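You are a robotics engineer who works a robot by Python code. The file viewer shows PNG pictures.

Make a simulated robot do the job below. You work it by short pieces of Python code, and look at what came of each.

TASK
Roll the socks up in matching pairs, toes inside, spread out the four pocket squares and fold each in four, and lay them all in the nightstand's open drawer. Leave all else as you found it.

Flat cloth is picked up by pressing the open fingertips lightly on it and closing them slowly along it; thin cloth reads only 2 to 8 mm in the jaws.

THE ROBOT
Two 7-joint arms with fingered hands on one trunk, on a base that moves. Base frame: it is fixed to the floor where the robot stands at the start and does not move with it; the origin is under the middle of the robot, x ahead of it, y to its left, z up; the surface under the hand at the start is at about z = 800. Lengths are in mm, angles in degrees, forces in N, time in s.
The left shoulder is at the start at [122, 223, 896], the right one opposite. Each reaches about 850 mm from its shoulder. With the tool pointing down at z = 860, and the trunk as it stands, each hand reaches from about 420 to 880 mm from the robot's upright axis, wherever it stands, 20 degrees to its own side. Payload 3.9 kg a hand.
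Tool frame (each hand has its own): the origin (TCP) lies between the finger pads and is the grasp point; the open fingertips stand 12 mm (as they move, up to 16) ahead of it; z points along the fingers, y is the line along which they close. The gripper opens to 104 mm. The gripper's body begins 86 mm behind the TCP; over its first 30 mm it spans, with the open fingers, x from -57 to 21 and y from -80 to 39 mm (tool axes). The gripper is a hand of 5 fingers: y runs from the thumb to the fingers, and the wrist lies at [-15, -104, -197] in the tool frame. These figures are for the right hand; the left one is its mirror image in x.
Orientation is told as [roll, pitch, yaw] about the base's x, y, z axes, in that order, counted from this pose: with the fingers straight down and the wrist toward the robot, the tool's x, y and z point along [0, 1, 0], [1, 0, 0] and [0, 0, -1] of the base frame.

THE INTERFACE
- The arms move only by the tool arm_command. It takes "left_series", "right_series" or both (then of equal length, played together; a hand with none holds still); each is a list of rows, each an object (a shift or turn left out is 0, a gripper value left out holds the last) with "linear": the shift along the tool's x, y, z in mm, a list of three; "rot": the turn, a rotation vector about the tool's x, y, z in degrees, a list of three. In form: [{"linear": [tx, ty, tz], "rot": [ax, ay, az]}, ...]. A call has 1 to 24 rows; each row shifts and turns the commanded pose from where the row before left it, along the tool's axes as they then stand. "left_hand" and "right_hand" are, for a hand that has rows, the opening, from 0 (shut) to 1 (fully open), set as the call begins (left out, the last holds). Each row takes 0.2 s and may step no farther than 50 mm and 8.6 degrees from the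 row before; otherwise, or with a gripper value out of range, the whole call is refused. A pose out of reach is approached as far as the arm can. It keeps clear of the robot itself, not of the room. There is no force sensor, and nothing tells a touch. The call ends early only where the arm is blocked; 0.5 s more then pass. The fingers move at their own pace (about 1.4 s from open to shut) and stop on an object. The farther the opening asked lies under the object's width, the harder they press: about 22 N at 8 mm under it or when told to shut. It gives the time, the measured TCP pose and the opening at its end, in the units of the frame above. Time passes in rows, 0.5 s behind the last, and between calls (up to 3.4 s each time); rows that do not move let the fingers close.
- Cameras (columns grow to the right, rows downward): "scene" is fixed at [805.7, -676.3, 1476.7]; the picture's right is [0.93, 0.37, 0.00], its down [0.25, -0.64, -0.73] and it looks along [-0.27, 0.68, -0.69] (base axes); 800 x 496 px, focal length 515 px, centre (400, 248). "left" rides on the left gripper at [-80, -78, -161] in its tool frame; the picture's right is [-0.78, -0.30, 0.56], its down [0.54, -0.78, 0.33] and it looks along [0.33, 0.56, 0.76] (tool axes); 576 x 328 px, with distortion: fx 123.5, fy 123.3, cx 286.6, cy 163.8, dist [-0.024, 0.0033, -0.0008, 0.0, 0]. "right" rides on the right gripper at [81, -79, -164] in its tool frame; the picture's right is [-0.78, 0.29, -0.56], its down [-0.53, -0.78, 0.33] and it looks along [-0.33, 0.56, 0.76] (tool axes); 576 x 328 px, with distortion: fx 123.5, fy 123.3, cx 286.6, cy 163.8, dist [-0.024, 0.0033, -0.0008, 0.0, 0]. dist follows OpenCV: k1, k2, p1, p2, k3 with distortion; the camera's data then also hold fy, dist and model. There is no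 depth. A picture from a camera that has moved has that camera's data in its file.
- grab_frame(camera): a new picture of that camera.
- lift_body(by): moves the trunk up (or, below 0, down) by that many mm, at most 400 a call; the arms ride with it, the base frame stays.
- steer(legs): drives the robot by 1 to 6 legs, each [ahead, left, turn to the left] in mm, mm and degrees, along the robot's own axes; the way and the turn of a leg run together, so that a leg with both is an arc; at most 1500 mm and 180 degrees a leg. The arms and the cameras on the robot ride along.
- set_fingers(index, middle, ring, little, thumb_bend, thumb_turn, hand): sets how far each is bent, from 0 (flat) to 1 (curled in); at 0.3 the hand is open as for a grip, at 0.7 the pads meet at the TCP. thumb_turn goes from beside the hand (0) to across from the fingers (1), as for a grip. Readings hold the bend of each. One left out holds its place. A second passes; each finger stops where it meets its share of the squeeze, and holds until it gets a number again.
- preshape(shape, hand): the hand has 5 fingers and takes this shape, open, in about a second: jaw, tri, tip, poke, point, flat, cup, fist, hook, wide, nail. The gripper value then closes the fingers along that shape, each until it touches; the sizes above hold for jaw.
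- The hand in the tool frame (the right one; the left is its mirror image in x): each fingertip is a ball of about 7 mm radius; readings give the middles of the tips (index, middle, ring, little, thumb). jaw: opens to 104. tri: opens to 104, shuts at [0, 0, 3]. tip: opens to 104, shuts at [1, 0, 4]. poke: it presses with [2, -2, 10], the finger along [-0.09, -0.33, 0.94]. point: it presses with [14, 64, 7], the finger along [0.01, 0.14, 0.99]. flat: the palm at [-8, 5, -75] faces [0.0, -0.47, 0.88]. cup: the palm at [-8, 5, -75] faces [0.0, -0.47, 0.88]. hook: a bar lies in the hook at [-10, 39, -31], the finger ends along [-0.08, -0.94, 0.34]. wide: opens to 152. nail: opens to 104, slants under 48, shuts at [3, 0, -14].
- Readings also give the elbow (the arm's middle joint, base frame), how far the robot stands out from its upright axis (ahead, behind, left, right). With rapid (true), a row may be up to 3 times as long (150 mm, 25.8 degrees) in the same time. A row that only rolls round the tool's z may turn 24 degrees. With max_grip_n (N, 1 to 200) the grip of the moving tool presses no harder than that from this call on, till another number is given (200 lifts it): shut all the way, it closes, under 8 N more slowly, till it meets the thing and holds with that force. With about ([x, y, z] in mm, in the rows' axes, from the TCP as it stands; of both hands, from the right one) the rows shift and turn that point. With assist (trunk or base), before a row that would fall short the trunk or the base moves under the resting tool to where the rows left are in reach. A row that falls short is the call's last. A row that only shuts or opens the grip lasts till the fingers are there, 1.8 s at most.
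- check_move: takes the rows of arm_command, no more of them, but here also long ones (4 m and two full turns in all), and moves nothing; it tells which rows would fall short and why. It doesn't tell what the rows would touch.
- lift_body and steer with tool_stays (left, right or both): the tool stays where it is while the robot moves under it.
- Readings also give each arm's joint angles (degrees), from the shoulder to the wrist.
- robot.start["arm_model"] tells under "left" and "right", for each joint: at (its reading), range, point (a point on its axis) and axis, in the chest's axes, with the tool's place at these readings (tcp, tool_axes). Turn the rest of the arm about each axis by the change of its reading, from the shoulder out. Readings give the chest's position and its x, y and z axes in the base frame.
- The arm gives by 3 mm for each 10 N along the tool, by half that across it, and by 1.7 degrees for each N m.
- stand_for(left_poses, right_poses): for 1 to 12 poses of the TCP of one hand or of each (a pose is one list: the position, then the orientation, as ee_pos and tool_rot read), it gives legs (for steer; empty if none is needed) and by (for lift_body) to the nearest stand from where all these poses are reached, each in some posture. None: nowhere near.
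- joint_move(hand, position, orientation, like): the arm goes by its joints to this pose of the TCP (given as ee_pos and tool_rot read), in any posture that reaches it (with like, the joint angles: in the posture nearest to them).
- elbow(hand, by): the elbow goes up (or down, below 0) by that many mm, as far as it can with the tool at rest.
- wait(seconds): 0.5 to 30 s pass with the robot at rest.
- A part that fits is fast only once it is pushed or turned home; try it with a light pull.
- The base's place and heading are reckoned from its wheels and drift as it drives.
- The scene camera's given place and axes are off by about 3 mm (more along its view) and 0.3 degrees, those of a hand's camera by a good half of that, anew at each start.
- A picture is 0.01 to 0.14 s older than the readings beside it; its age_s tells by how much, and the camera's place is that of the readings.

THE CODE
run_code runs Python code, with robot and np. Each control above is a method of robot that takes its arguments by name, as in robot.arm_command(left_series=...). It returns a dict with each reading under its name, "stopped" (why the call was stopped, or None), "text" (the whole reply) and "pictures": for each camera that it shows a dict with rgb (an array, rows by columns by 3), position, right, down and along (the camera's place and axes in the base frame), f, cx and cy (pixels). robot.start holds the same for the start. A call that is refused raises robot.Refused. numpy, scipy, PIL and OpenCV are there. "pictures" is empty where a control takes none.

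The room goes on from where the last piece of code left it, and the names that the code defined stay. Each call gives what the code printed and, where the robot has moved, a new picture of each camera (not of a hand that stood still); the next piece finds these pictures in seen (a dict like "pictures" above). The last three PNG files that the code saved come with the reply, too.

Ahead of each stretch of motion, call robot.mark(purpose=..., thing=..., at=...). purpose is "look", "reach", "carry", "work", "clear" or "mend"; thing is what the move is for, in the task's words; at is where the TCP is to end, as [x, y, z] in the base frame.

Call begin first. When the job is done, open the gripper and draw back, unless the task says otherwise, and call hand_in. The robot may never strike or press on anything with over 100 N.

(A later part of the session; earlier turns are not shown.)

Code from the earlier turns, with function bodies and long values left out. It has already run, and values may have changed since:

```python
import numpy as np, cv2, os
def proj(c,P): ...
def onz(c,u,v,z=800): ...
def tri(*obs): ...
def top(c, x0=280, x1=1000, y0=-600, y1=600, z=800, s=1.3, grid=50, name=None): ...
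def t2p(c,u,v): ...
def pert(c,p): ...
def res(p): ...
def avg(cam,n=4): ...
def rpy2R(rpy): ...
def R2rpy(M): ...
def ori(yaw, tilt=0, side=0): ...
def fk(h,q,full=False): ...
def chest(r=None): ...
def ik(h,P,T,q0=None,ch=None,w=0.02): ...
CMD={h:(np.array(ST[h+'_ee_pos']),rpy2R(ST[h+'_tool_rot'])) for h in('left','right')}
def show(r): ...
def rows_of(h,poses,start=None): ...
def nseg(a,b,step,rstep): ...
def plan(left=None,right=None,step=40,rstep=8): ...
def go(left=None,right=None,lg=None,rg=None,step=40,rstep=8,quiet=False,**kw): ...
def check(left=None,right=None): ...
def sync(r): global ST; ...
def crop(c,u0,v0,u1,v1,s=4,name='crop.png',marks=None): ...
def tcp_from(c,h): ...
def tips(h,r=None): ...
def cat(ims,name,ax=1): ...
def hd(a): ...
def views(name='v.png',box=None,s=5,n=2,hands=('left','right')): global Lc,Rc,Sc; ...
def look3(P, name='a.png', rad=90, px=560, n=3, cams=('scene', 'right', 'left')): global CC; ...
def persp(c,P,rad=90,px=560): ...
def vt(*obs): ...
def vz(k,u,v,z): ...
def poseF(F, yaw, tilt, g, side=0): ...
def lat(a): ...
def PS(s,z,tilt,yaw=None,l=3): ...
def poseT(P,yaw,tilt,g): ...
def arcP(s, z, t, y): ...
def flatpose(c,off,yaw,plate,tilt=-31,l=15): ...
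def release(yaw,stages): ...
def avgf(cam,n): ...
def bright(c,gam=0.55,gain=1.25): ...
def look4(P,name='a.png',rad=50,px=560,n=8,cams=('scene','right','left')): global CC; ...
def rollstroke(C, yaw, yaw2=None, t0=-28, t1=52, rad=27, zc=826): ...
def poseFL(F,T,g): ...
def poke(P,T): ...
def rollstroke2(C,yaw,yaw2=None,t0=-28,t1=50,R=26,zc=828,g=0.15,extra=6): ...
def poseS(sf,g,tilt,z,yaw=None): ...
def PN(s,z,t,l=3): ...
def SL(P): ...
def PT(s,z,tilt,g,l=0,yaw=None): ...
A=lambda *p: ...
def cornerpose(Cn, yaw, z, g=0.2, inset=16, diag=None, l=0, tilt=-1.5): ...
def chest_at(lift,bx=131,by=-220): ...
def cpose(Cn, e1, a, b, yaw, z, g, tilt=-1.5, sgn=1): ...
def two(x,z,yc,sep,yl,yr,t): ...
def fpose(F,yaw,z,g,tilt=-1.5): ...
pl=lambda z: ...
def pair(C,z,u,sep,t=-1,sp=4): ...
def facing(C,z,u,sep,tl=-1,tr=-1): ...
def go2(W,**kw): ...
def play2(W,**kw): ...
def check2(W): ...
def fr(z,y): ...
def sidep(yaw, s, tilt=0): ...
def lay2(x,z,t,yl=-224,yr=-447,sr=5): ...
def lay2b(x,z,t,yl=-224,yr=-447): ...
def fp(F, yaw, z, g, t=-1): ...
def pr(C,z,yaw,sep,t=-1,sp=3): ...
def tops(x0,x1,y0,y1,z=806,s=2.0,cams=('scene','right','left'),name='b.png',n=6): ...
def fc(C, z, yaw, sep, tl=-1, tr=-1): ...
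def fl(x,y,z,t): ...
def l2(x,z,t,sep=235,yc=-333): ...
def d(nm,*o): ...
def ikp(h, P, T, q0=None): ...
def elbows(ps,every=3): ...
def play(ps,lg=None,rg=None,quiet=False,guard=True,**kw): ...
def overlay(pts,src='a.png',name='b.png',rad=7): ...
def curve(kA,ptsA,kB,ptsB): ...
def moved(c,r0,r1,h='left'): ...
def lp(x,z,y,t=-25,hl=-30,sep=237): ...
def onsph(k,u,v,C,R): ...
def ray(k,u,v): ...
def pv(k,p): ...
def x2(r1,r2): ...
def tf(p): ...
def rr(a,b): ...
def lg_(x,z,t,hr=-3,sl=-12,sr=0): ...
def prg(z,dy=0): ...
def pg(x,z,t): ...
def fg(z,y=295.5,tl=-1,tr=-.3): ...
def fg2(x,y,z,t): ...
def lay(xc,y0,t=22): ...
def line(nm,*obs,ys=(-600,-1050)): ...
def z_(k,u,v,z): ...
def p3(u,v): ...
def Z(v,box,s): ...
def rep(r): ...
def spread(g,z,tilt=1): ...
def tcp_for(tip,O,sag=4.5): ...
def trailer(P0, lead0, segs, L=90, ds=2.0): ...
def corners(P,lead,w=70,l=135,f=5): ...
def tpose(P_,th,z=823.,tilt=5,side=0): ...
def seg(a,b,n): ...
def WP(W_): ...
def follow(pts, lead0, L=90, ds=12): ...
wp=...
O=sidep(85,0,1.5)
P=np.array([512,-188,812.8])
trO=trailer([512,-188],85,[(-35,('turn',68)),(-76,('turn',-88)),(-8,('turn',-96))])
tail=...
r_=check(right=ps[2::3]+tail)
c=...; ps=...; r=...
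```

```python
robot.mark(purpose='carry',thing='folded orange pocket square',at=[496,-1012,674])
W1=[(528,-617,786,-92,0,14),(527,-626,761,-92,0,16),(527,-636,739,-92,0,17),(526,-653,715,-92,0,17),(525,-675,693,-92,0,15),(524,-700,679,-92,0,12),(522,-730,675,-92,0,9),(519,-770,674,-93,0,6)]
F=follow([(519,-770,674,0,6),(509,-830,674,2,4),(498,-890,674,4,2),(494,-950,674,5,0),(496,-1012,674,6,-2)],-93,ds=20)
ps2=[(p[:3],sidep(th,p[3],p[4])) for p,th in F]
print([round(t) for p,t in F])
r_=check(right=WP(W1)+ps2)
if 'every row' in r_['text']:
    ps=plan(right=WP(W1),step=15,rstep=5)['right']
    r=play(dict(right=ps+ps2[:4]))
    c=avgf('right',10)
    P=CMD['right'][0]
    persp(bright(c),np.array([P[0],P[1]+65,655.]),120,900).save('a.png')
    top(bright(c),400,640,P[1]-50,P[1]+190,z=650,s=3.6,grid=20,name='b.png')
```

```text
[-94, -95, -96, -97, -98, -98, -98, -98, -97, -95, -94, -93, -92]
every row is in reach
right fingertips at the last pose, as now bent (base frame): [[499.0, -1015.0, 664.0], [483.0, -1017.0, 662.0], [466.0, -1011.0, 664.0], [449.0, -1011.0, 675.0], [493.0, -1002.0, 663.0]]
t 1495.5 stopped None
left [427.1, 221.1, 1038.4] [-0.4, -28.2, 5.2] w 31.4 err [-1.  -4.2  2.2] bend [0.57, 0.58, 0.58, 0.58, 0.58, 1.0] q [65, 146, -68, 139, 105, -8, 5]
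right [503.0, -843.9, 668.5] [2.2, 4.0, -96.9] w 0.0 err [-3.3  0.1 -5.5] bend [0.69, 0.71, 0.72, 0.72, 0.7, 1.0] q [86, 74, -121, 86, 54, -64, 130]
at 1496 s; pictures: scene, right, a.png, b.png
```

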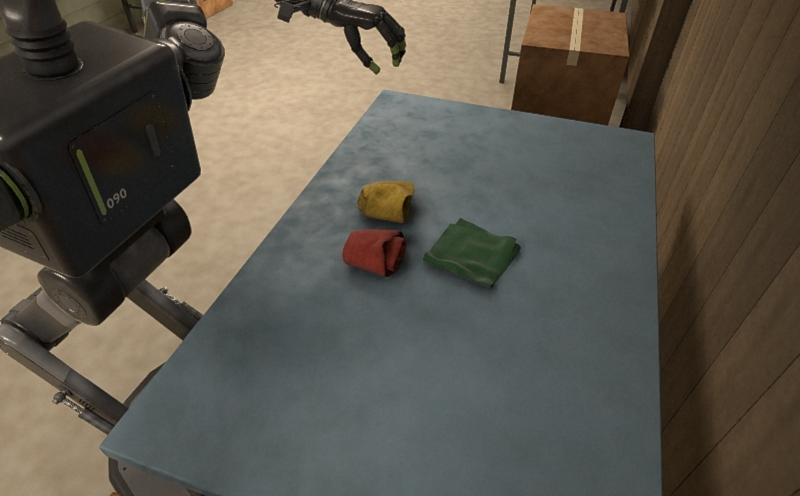

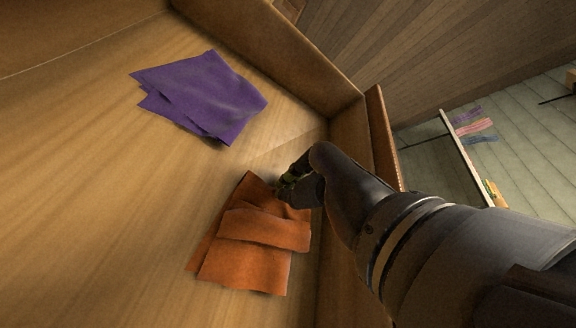

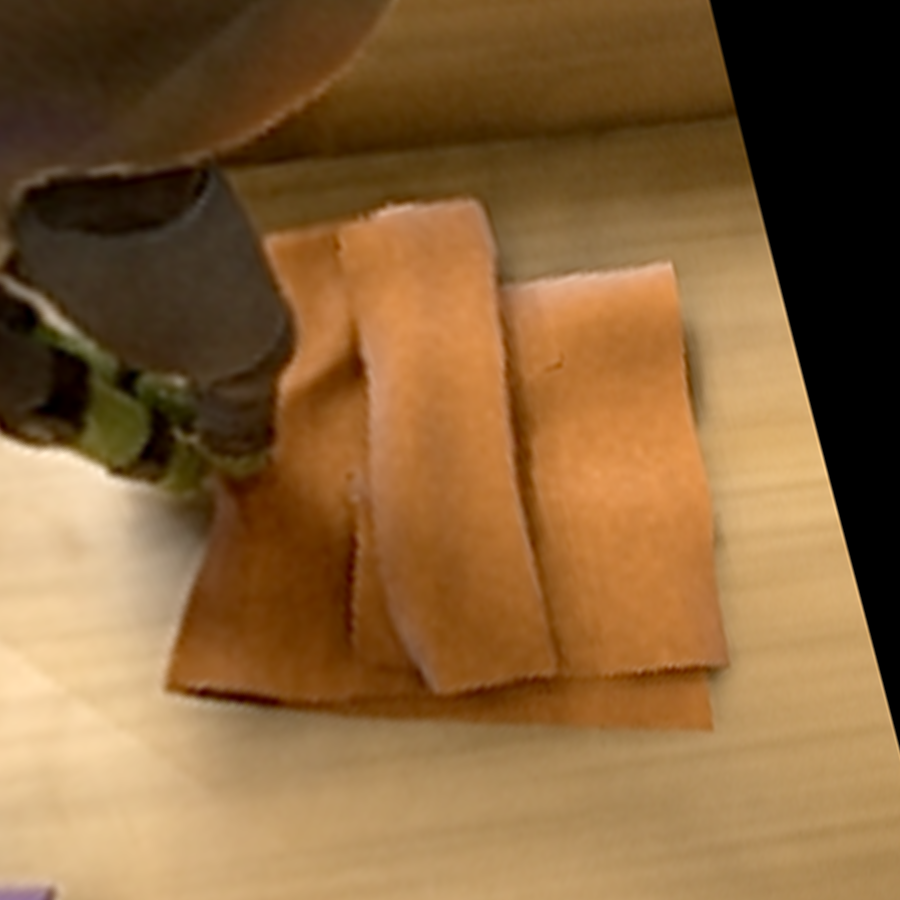

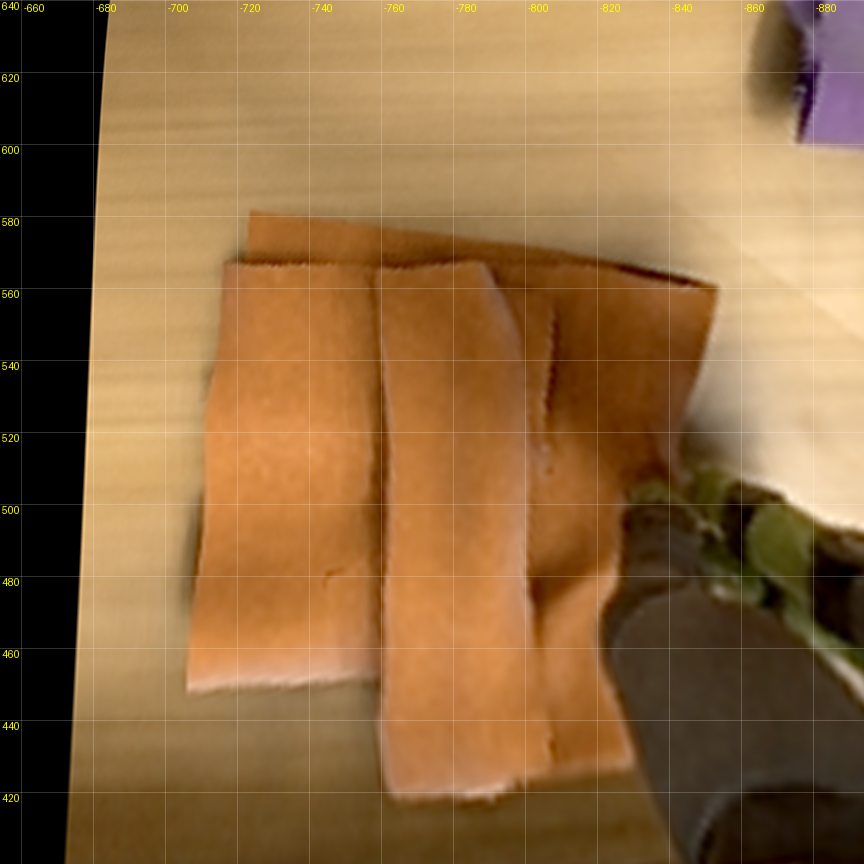

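```python
robot.mark(purpose='mend',thing='rolled-over hem of the orange pocket square',at=[508,-828,745])
wp=WP([(507,-843,700,-96,2,8),(508,-838,725,-95,1,10),(508,-828,748,-95,0,12)])
r=go(right=wp,step=14,rstep=5)
c=avgf('right',10)
P=CMD['right'][0]
persp(bright(c),np.array([P[0],P[1]+45,690.]),120,900).save('a.png')
```

```text
t 1497.2 stopped None
left [427.2, 221.3, 1038.3] [-0.4, -28.2, 5.2] w 31.4 err [-0.9 -4.   2.1] bend [0.57, 0.58, 0.58, 0.58, 0.58, 1.0] q [65, 146, -68, 139, 105, -8, 5]
right [506.1, -828.6, 742.6] [-0.1, 12.7, -95.1] w 0.0 err [-1.9 -0.6 -5.4] bend [0.69, 0.71, 0.72, 0.72, 0.7, 1.0] q [94, 82, -114, 91, 64, -72, 113]
at 1498 s; pictures: scene, right, a.png
```

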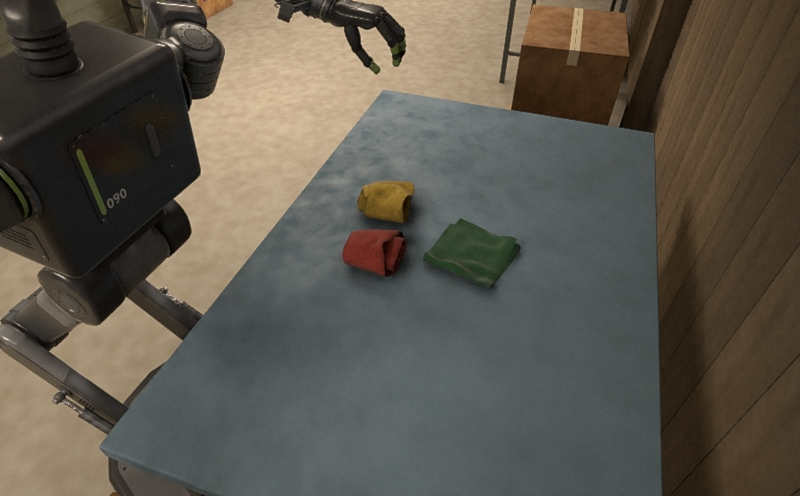

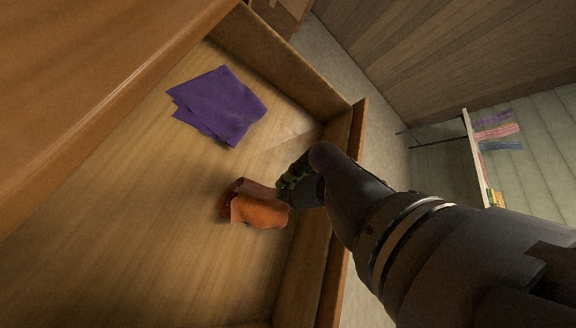

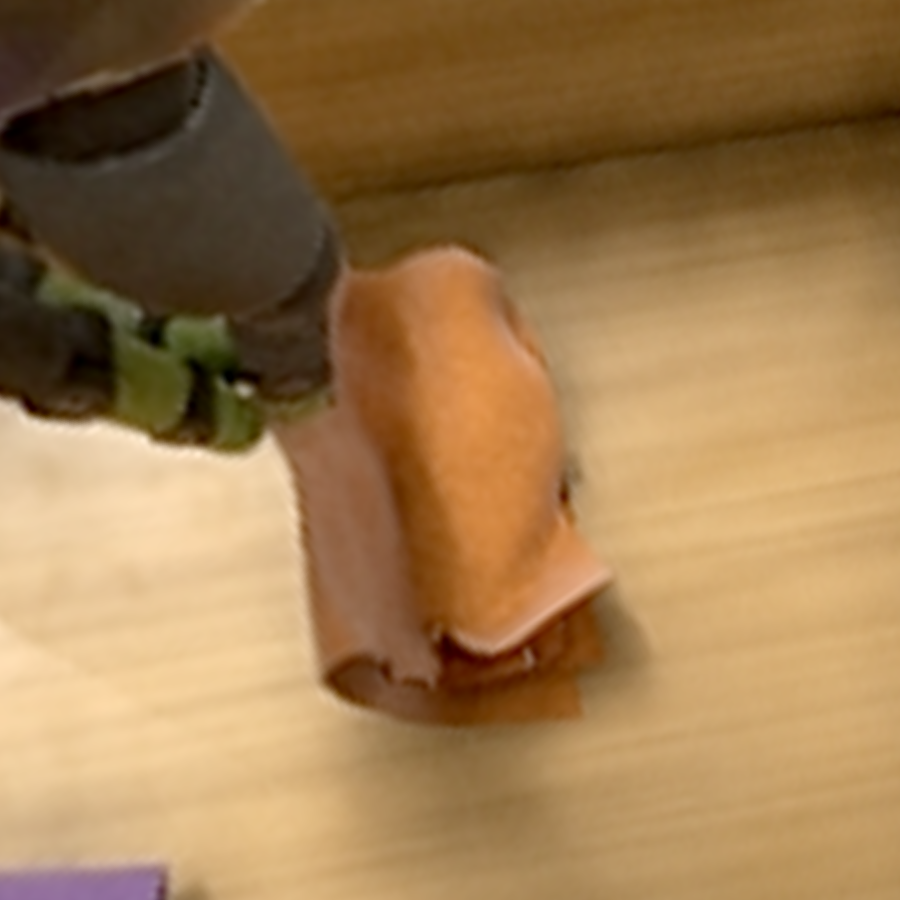

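```python
robot.mark(purpose='carry',thing='folded orange pocket square',at=[498,-1012,674])
wp=WP([(507,-850,745,-95,0,12),(504,-885,728,-95,1,11),(500,-925,702,-95,3,8),(498,-965,682,-93,4,4),(498,-1012,674,-90,5,0)])
r_=check(right=wp)
if 'every row' in r_['text']:
    r=go(right=wp,step=15,rstep=5)
    c=avgf('right',12)
    P=CMD['right'][0]
    persp(bright(c),np.array([P[0],P[1]+65,655.]),120,900).save('a.png')
    top(bright(c),400,640,P[1]-50,P[1]+190,z=650,s=3.6,grid=20,name='b.png')
```

```text
every row is in reach
right fingertips at the last pose, as now bent (base frame): [[502.0, -1015.0, 664.0], [486.0, -1017.0, 662.0], [468.0, -1012.0, 665.0], [451.0, -1013.0, 676.0], [495.0, -1002.0, 663.0]]
t 1501.8 stopped None
left [427.1, 220.6, 1038.6] [-0.3, -28.2, 5.2] w 31.4 err [-1.  -4.7  2.4] bend [0.57, 0.58, 0.58, 0.58, 0.58, 1.0] q [65, 146, -68, 139, 105, -9, 5]
right [495.5, -1012.3, 667.1] [5.1, 0.5, -90.0] w 0.0 err [-2.5 -0.3 -6.9] bend [0.69, 0.71, 0.72, 0.72, 0.7, 1.0] q [77, 72, -121, 52, 68, -37, 101]
at 1502 s; pictures: scene, right, a.png, b.png
```

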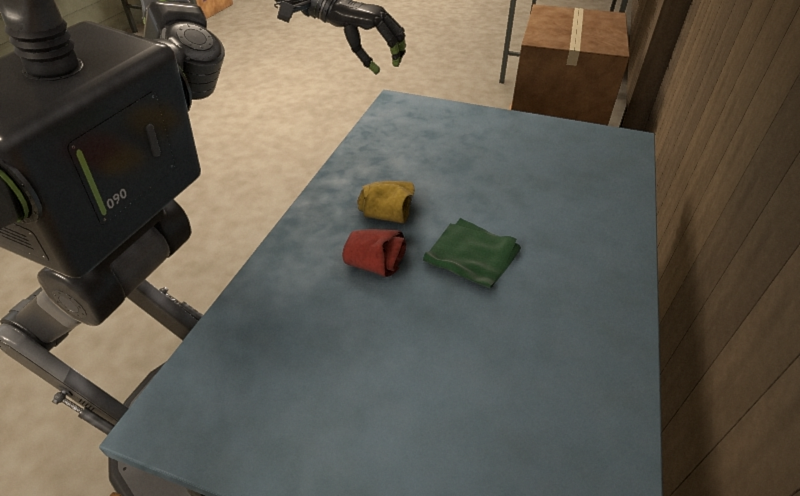

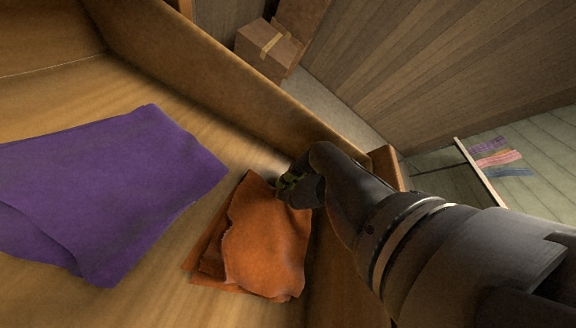

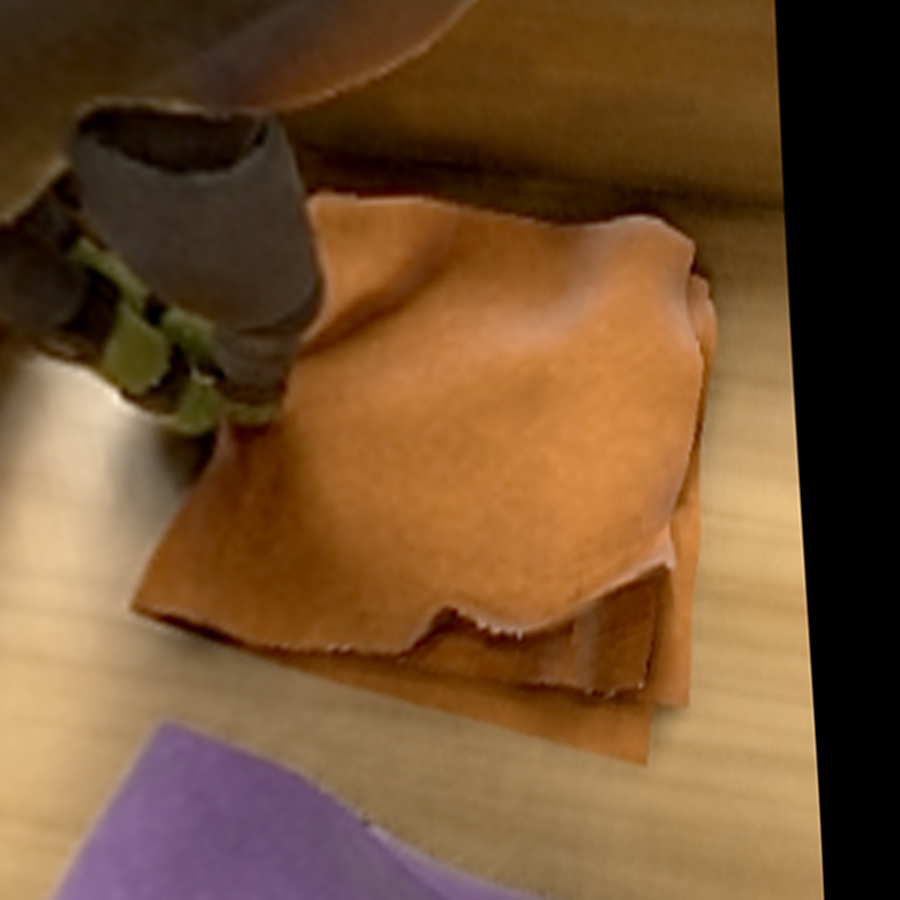

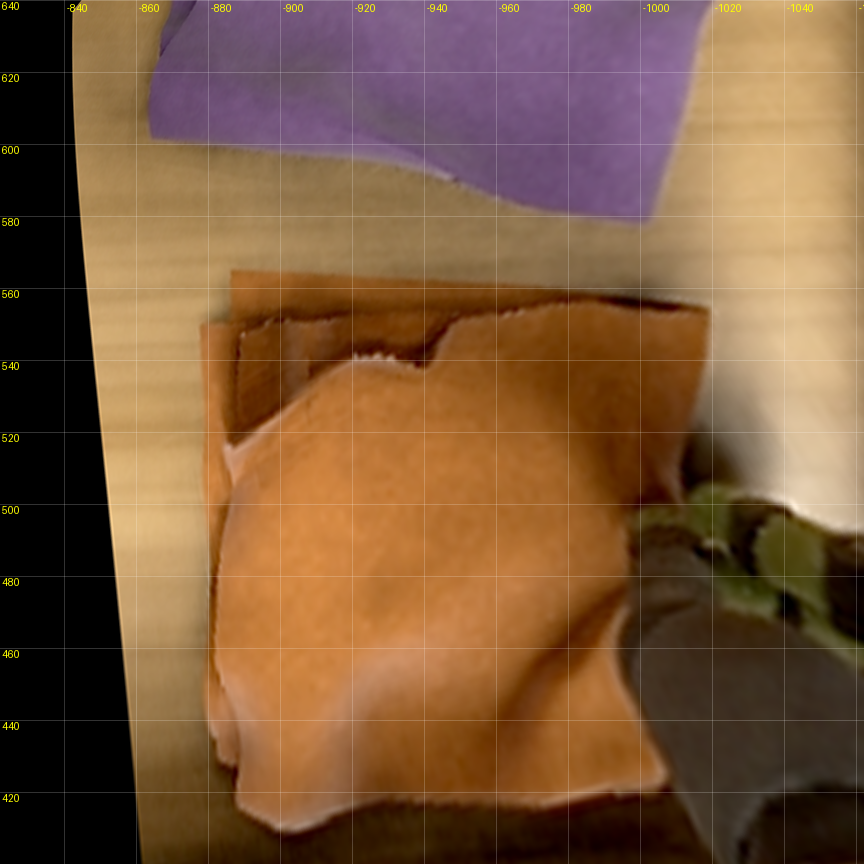

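```python
robot.mark(purpose='clear',thing='folded orange pocket square',at=[485,-985,745])
P,O=CMD['right']
ps2=[(P+d_,O) for d_ in np.array([[0,0,1],[0,-2,3],[0,-4,8],[0,-5,16],[-1,-4,30],[-4,2,50],[-8,14,72.]])]
r=play(dict(right=ps2),rg=0.3)
c=avgf('right',14); OR1=c
persp(bright(c),np.array([495,-945,655.]),105,900).save('a.png')
top(bright(c),400,640,-1060,-820,z=650,s=3.6,grid=20,name='b.png'); print(c['position'])
```

```text
t 1503.7 stopped None
left [427.1, 221.0, 1038.4] [-0.3, -28.2, 5.2] w 31.4 err [-1.  -4.3  2.2] bend [0.57, 0.58, 0.58, 0.58, 0.58, 1.0] q [65, 146, -68, 139, 105, -8, 5]
right [487.8, -998.5, 738.8] [5.1, 0.3, -90.1] w 31.0 err [-2.2 -0.5 -7.2] bend [0.58, 0.58, 0.58, 0.58, 0.58, 1.0] q [89, 84, -116, 68, 58, -51, 99]
[ 552.5 -920.4  909.2]
at 1504 s; pictures: scene, right, a.png, b.png
```

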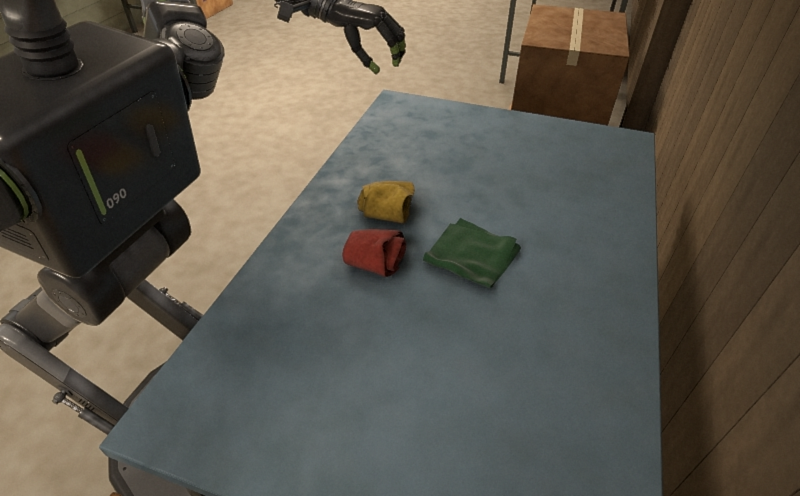

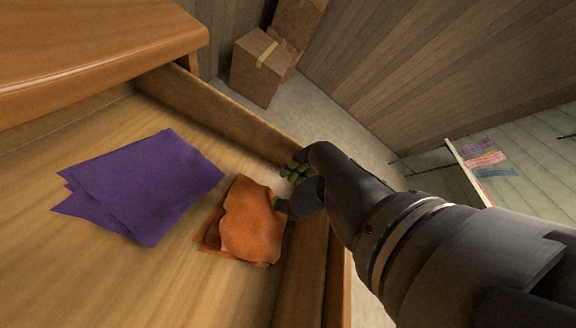

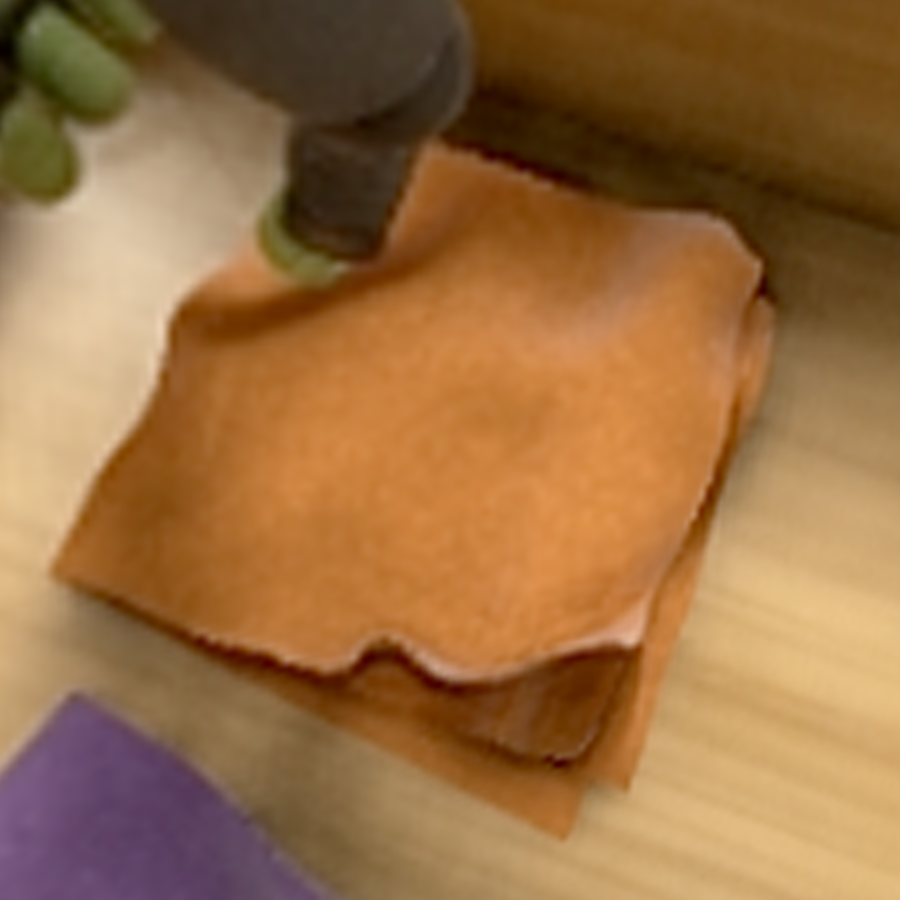

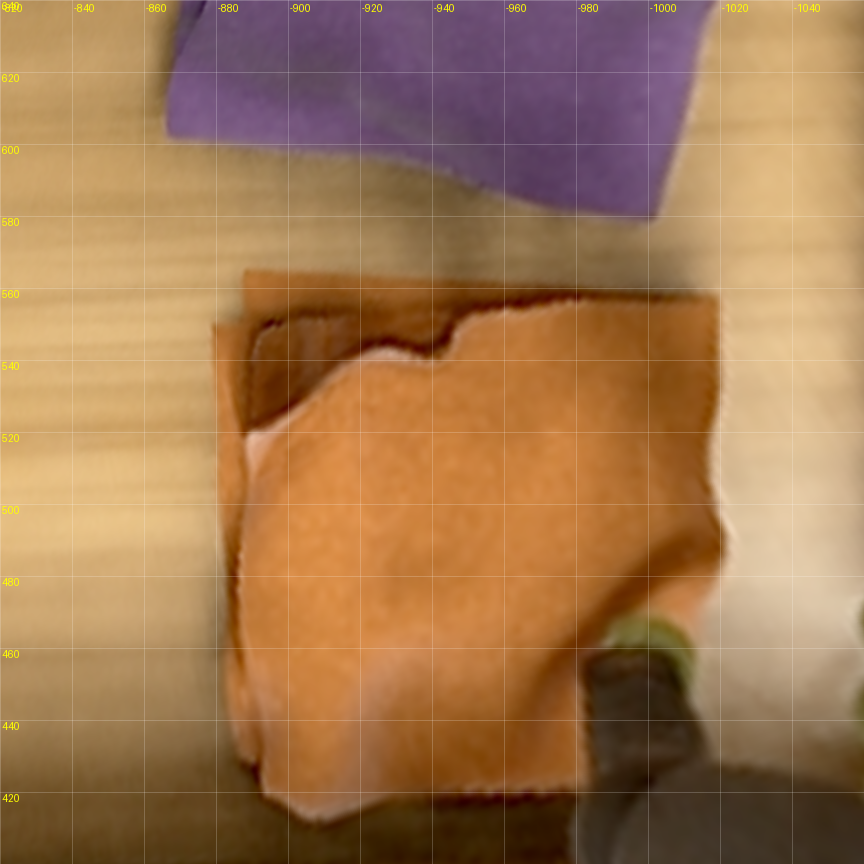

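```python
robot.mark(purpose='work',thing='curled corner of the orange pocket square',at=[548,-915,668])
wp=WP([(492,-935,712,-90,3,-2),(497,-920,686,-90,0,-3),(507,-918,673,-90,0,-3),(528,-917,670,-90,0,-3),(548,-916,668,-90,0,-3),(552,-916,680,-90,0,-3),(545,-930,712,-90,3,-2),(520,-975,742,-90,5,0)])
r_=check(right=wp)
if 'every row' in r_['text']:
    r=go(right=wp,step=14,rstep=5)
    c=avgf('right',14); OR2=c
    persp(bright(c),np.array([495,-945,655.]),105,900).save('a.png')
    top(bright(c),400,640,-1060,-820,z=650,s=3.6,grid=20,name='b.png'); print(c['position'])
```

```text
every row is in reach
right fingertips at the last pose, as now bent (base frame): [[524.0, -998.0, 732.0], [507.0, -998.0, 731.0], [491.0, -998.0, 733.0], [474.0, -1000.0, 744.0], [518.0, -952.0, 733.0]]
t 1509.1 stopped None
left [427.3, 220.9, 1038.5] [-0.3, -28.2, 5.2] w 31.4 err [-0.8 -4.4  2.3] bend [0.57, 0.58, 0.58, 0.58, 0.58, 1.0] q [65, 146, -68, 139, 105, -9, 5]
right [518.2, -975.6, 734.9] [4.8, 0.6, -90.0] w 31.0 err [-1.8 -0.6 -7.1] bend [0.58, 0.58, 0.58, 0.58, 0.58, 1.0] q [87, 80, -113, 68, 58, -54, 101]
[ 583.7 -898.3  905.3]
at 1509 s; pictures: scene, right, a.png, b.png
```

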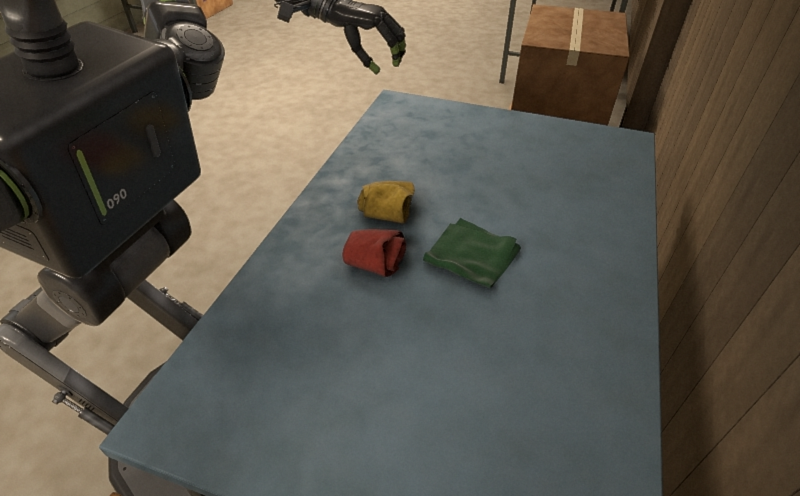

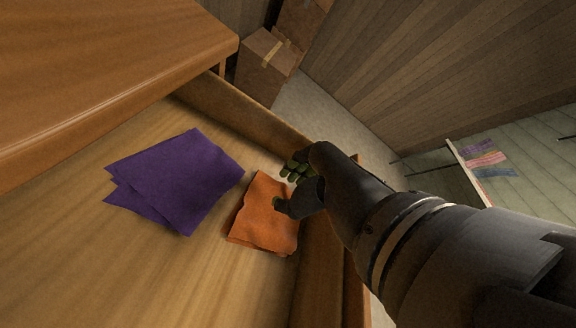

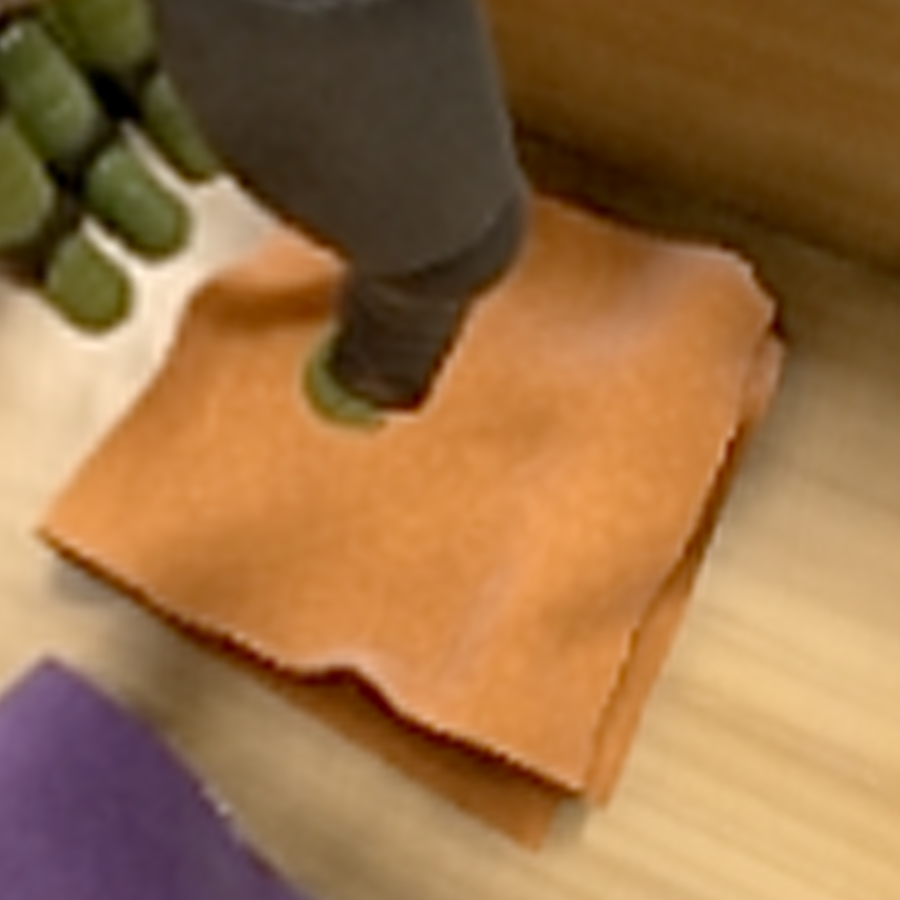

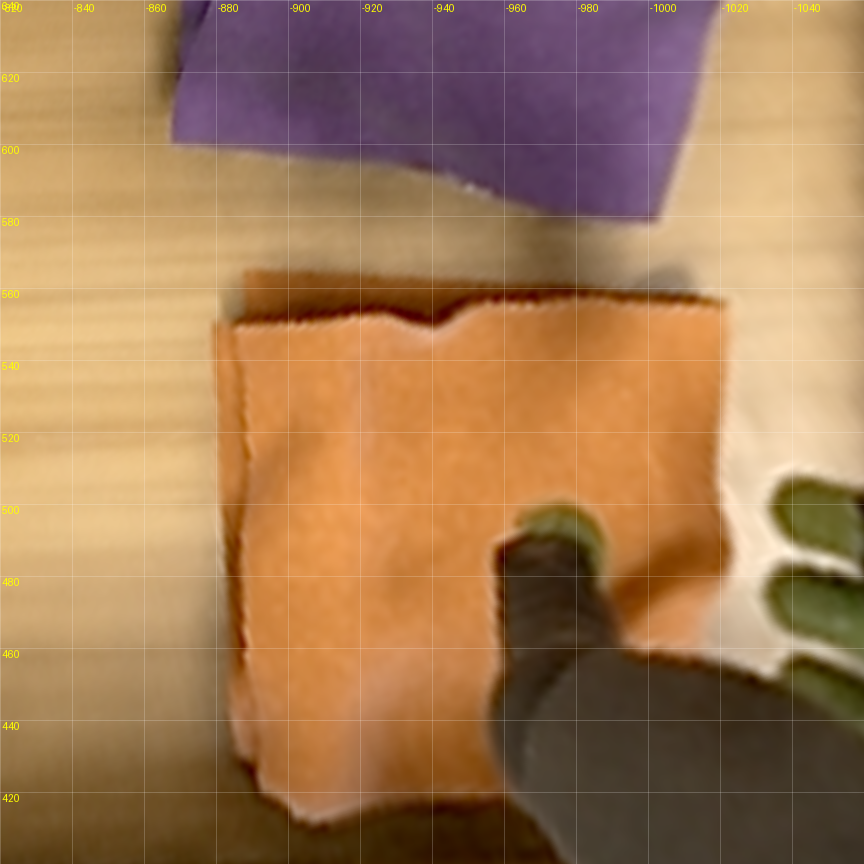

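```python
top(bright(OR2,0.5,1.5),560,780,-1060,-840,z=647,s=4.5,grid=20,name='a.png')
top(bright(OR1,0.5,1.5),560,780,-1060,-840,z=647,s=4.5,grid=20,name='b.png')
```

```text
at 1509 s; pictures: a.png, b.png
```

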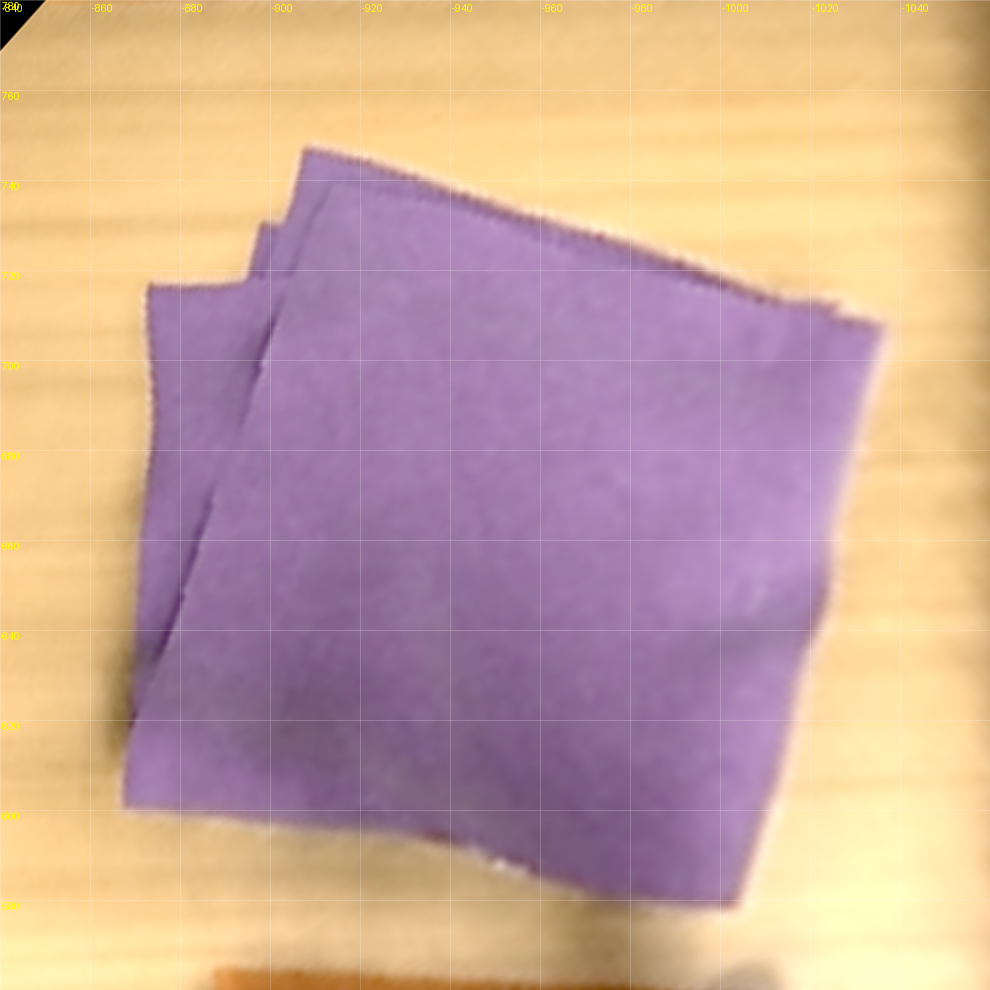

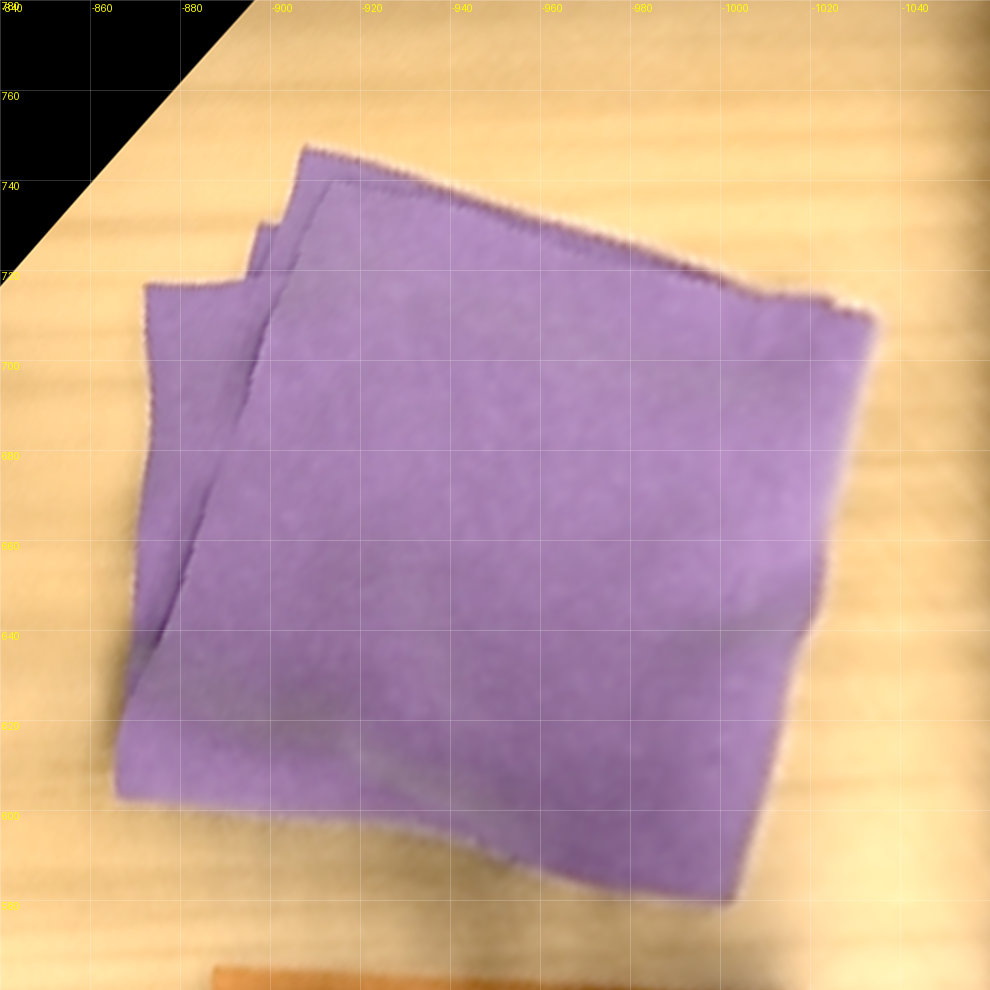

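```python
pre=WP([(520,-930,830,-70,3,-8),(530,-720,905,-30,0,-12),(590,-420,915,25,0,-3),(655,-150,885,72,-4,0),(670,-46,845,81,-5,-1.5)])
def greenpath():
    Ft=follow([(670,-46,823,-5,-3),(652,-150,823,-3,-4),(622,-280,823,0,-5),(590,-410,823,0,-5),(574,-520,823,0,-6),(571,-562,822,0,-8)],-99,ds=22)
    a=[(p[:3],sidep(th+180,p[3],p[4])) for p,th in Ft]
    b=WP([(571,-583,817,87,0,-9),(571,-605,808,89,0,-10)])
    return Ft,a,b
Ft,ga,gb=greenpath()
print([round(t) for p,t in Ft])
ent=WP([(572,-620,788,90,0,-10),(572,-636,762,91,0,-10),(573,-652,740,92,-2,-8),(574,-672,716,93,-3,-5),(576,-695,694,95,-5,0),(581,-720,680,98,-7,5),(592,-755,675,103,-10,10),(615,-805,675,108,-13,16),(628,-852,676,103,-15,22)])
r_=check(right=pre+ga[3::5]+gb+ent)
E_=elbows(plan(right=pre+ga[3::5]+gb+ent))['right']; print(E_[::4].round(0))
```

```text
[-99, -99, -99, -99, -100, -100, -101, -101, -102, -102, -103, -103, -103, -104, -104, -104, -103, -103, -102, -101, -100, -99, -98, -97]
right hand would fall short: row 21 (row 21: joint 4 at its end (1 is at the shoulder); short by 5.0 mm and 1.0 degrees; the last pose is in reach with the trunk moved by -100.0 mm; with assist the robot looks for a place from which the rows are in reach)
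right fingertips at the last pose, as now bent (base frame): [[619.0, -833.0, 657.0], [635.0, -829.0, 661.0], [649.0, -825.0, 669.0], [660.0, -816.0, 683.0], [629.0, -874.0, 675.0]]
[[ 204. -791. 1080.]
 [ 215. -789. 1085.]
 [ 486. -482. 1046.]
 [ 360. -706.  994.]
 [ 299. -738.  978.]]
at 1509 s; pictures: scene
```

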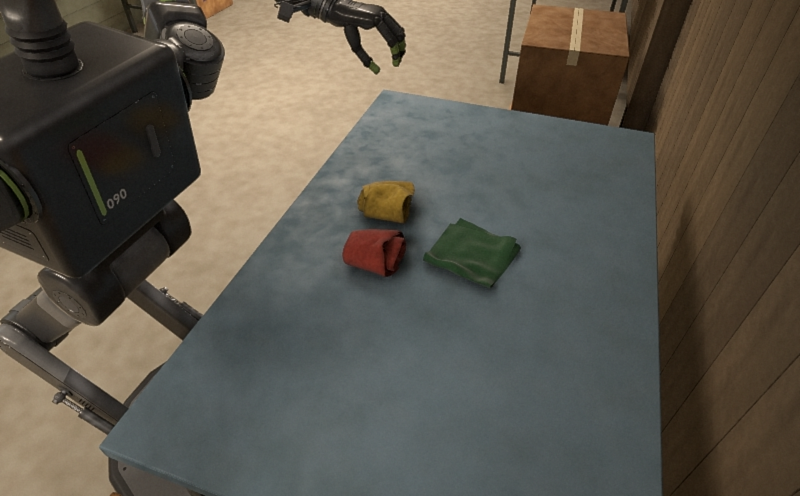

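```python
def greenpath(P0):
    Ft=follow([(P0[0],P0[1],823,-5,-3),(650,-150,823,-3,-4),(600,-270,823,0,-5),(530,-390,823,0,-5),(492,-480,823,0,-6),(483,-530,823,0,-7),(482,-562,822,0,-8)],-99,ds=20)
    a=[(p[:3],sidep(th+180,p[3],p[4])) for p,th in Ft]
    b=WP([(482,-583,817,80,0,-9),(483,-605,808,83,0,-10)])
    return Ft,a,b
Ft,ga,gb=greenpath((670,-46))
print([round(t) for p,t in Ft])
ent=WP([(484,-622,790,86,0,-10),(484,-640,765,88,0,-10),(484,-658,742,90,0,-9),(484,-680,718,91,0,-8),(484,-705,696,92,0,-6),(484,-735,680,92,0,-3),(484,-790,675,93,0,0),(485,-865,675,93,-2,4)])
r_=check(right=pre+ga[3::5]+gb+ent)
E_=elbows(plan(right=pre+ga[3::5]+gb+ent))['right']; print(E_[::3].round(0))
```

```text
[-99, -99, -99, -100, -100, -102, -103, -104, -106, -108, -110, -111, -113, -114, -116, -117, -118, -118, -118, -118, -118, -117, -115, -114, -111, -109, -106, -103]
right hand would fall short: row 20 (row 20: the arm is stretched; short by 3.0 mm and 0.0 degrees; the last pose is in reach with the trunk moved by -100.0 mm; with assist the robot looks for a place from which the rows are in reach)
right fingertips at the last pose, as now bent (base frame): [[476.0, -842.0, 664.0], [493.0, -841.0, 664.0], [509.0, -840.0, 669.0], [524.0, -837.0, 681.0], [484.0, -888.0, 668.0]]
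[[ 204. -791. 1080.]
 [ 145. -793. 1117.]
 [ 397. -692. 1059.]
 [ 484. -438. 1038.]
 [ 362. -707.  999.]
 [ 181. -778. 1000.]
 [ 279. -752.  988.]]
at 1509 s; pictures: scene
```

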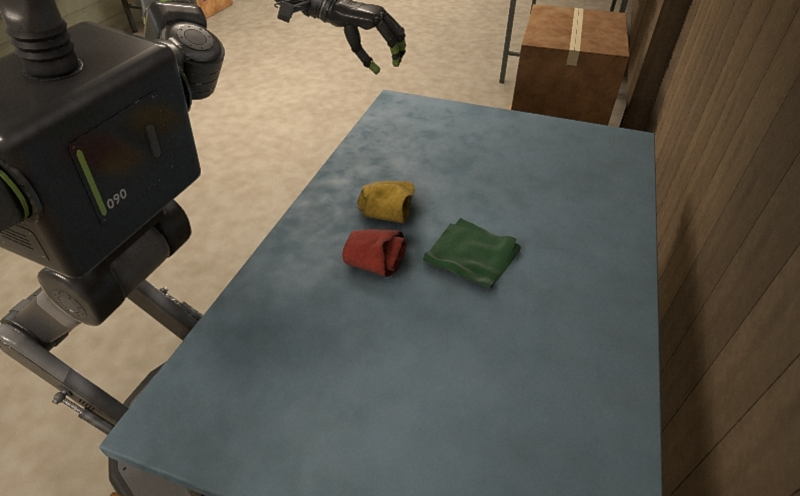

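```python
robot.mark(purpose='reach',thing='folded green pocket square',at=[670,-46,848])
pre[-1]=(np.array([670,-46,848.]),sidep(81,-5,-1.5))
r=go(right=pre,rg=0.34,step=48,rstep=8.4)
c=avgf('right',12); s=avgf('scene',6)
top(bright(c),570,790,-100,140,z=808,s=4,grid=20,name='a.png')
persp(bright(c),np.array([675,15,806.]),110,900).save('b.png')
print(tips('right').round(0), c['position'])
```

```text
t 1515.0 stopped None
left [428.1, 222.8, 1037.5] [-0.5, -28.1, 5.3] w 31.4 err [ 0.  -2.5  1.3] bend [0.57, 0.58, 0.58, 0.58, 0.58, 1.0] q [66, 146, -67, 139, 105, -9, 5]
right [667.9, -46.9, 847.6] [-4.9, -1.8, 80.9] w 34.6 err [-2.1 -0.9 -0.4] bend [0.56, 0.57, 0.57, 0.56, 0.57, 1.0] q [90, -6, -92, 57, 97, -48, -25]
[[666. -21. 844.]
 [683. -24. 846.]
 [699. -26. 851.]
 [713. -27. 863.]
 [664. -72. 844.]] [ 561.7 -113.4  999.7]
at 1515 s; pictures: scene, right, a.png, b.png
```

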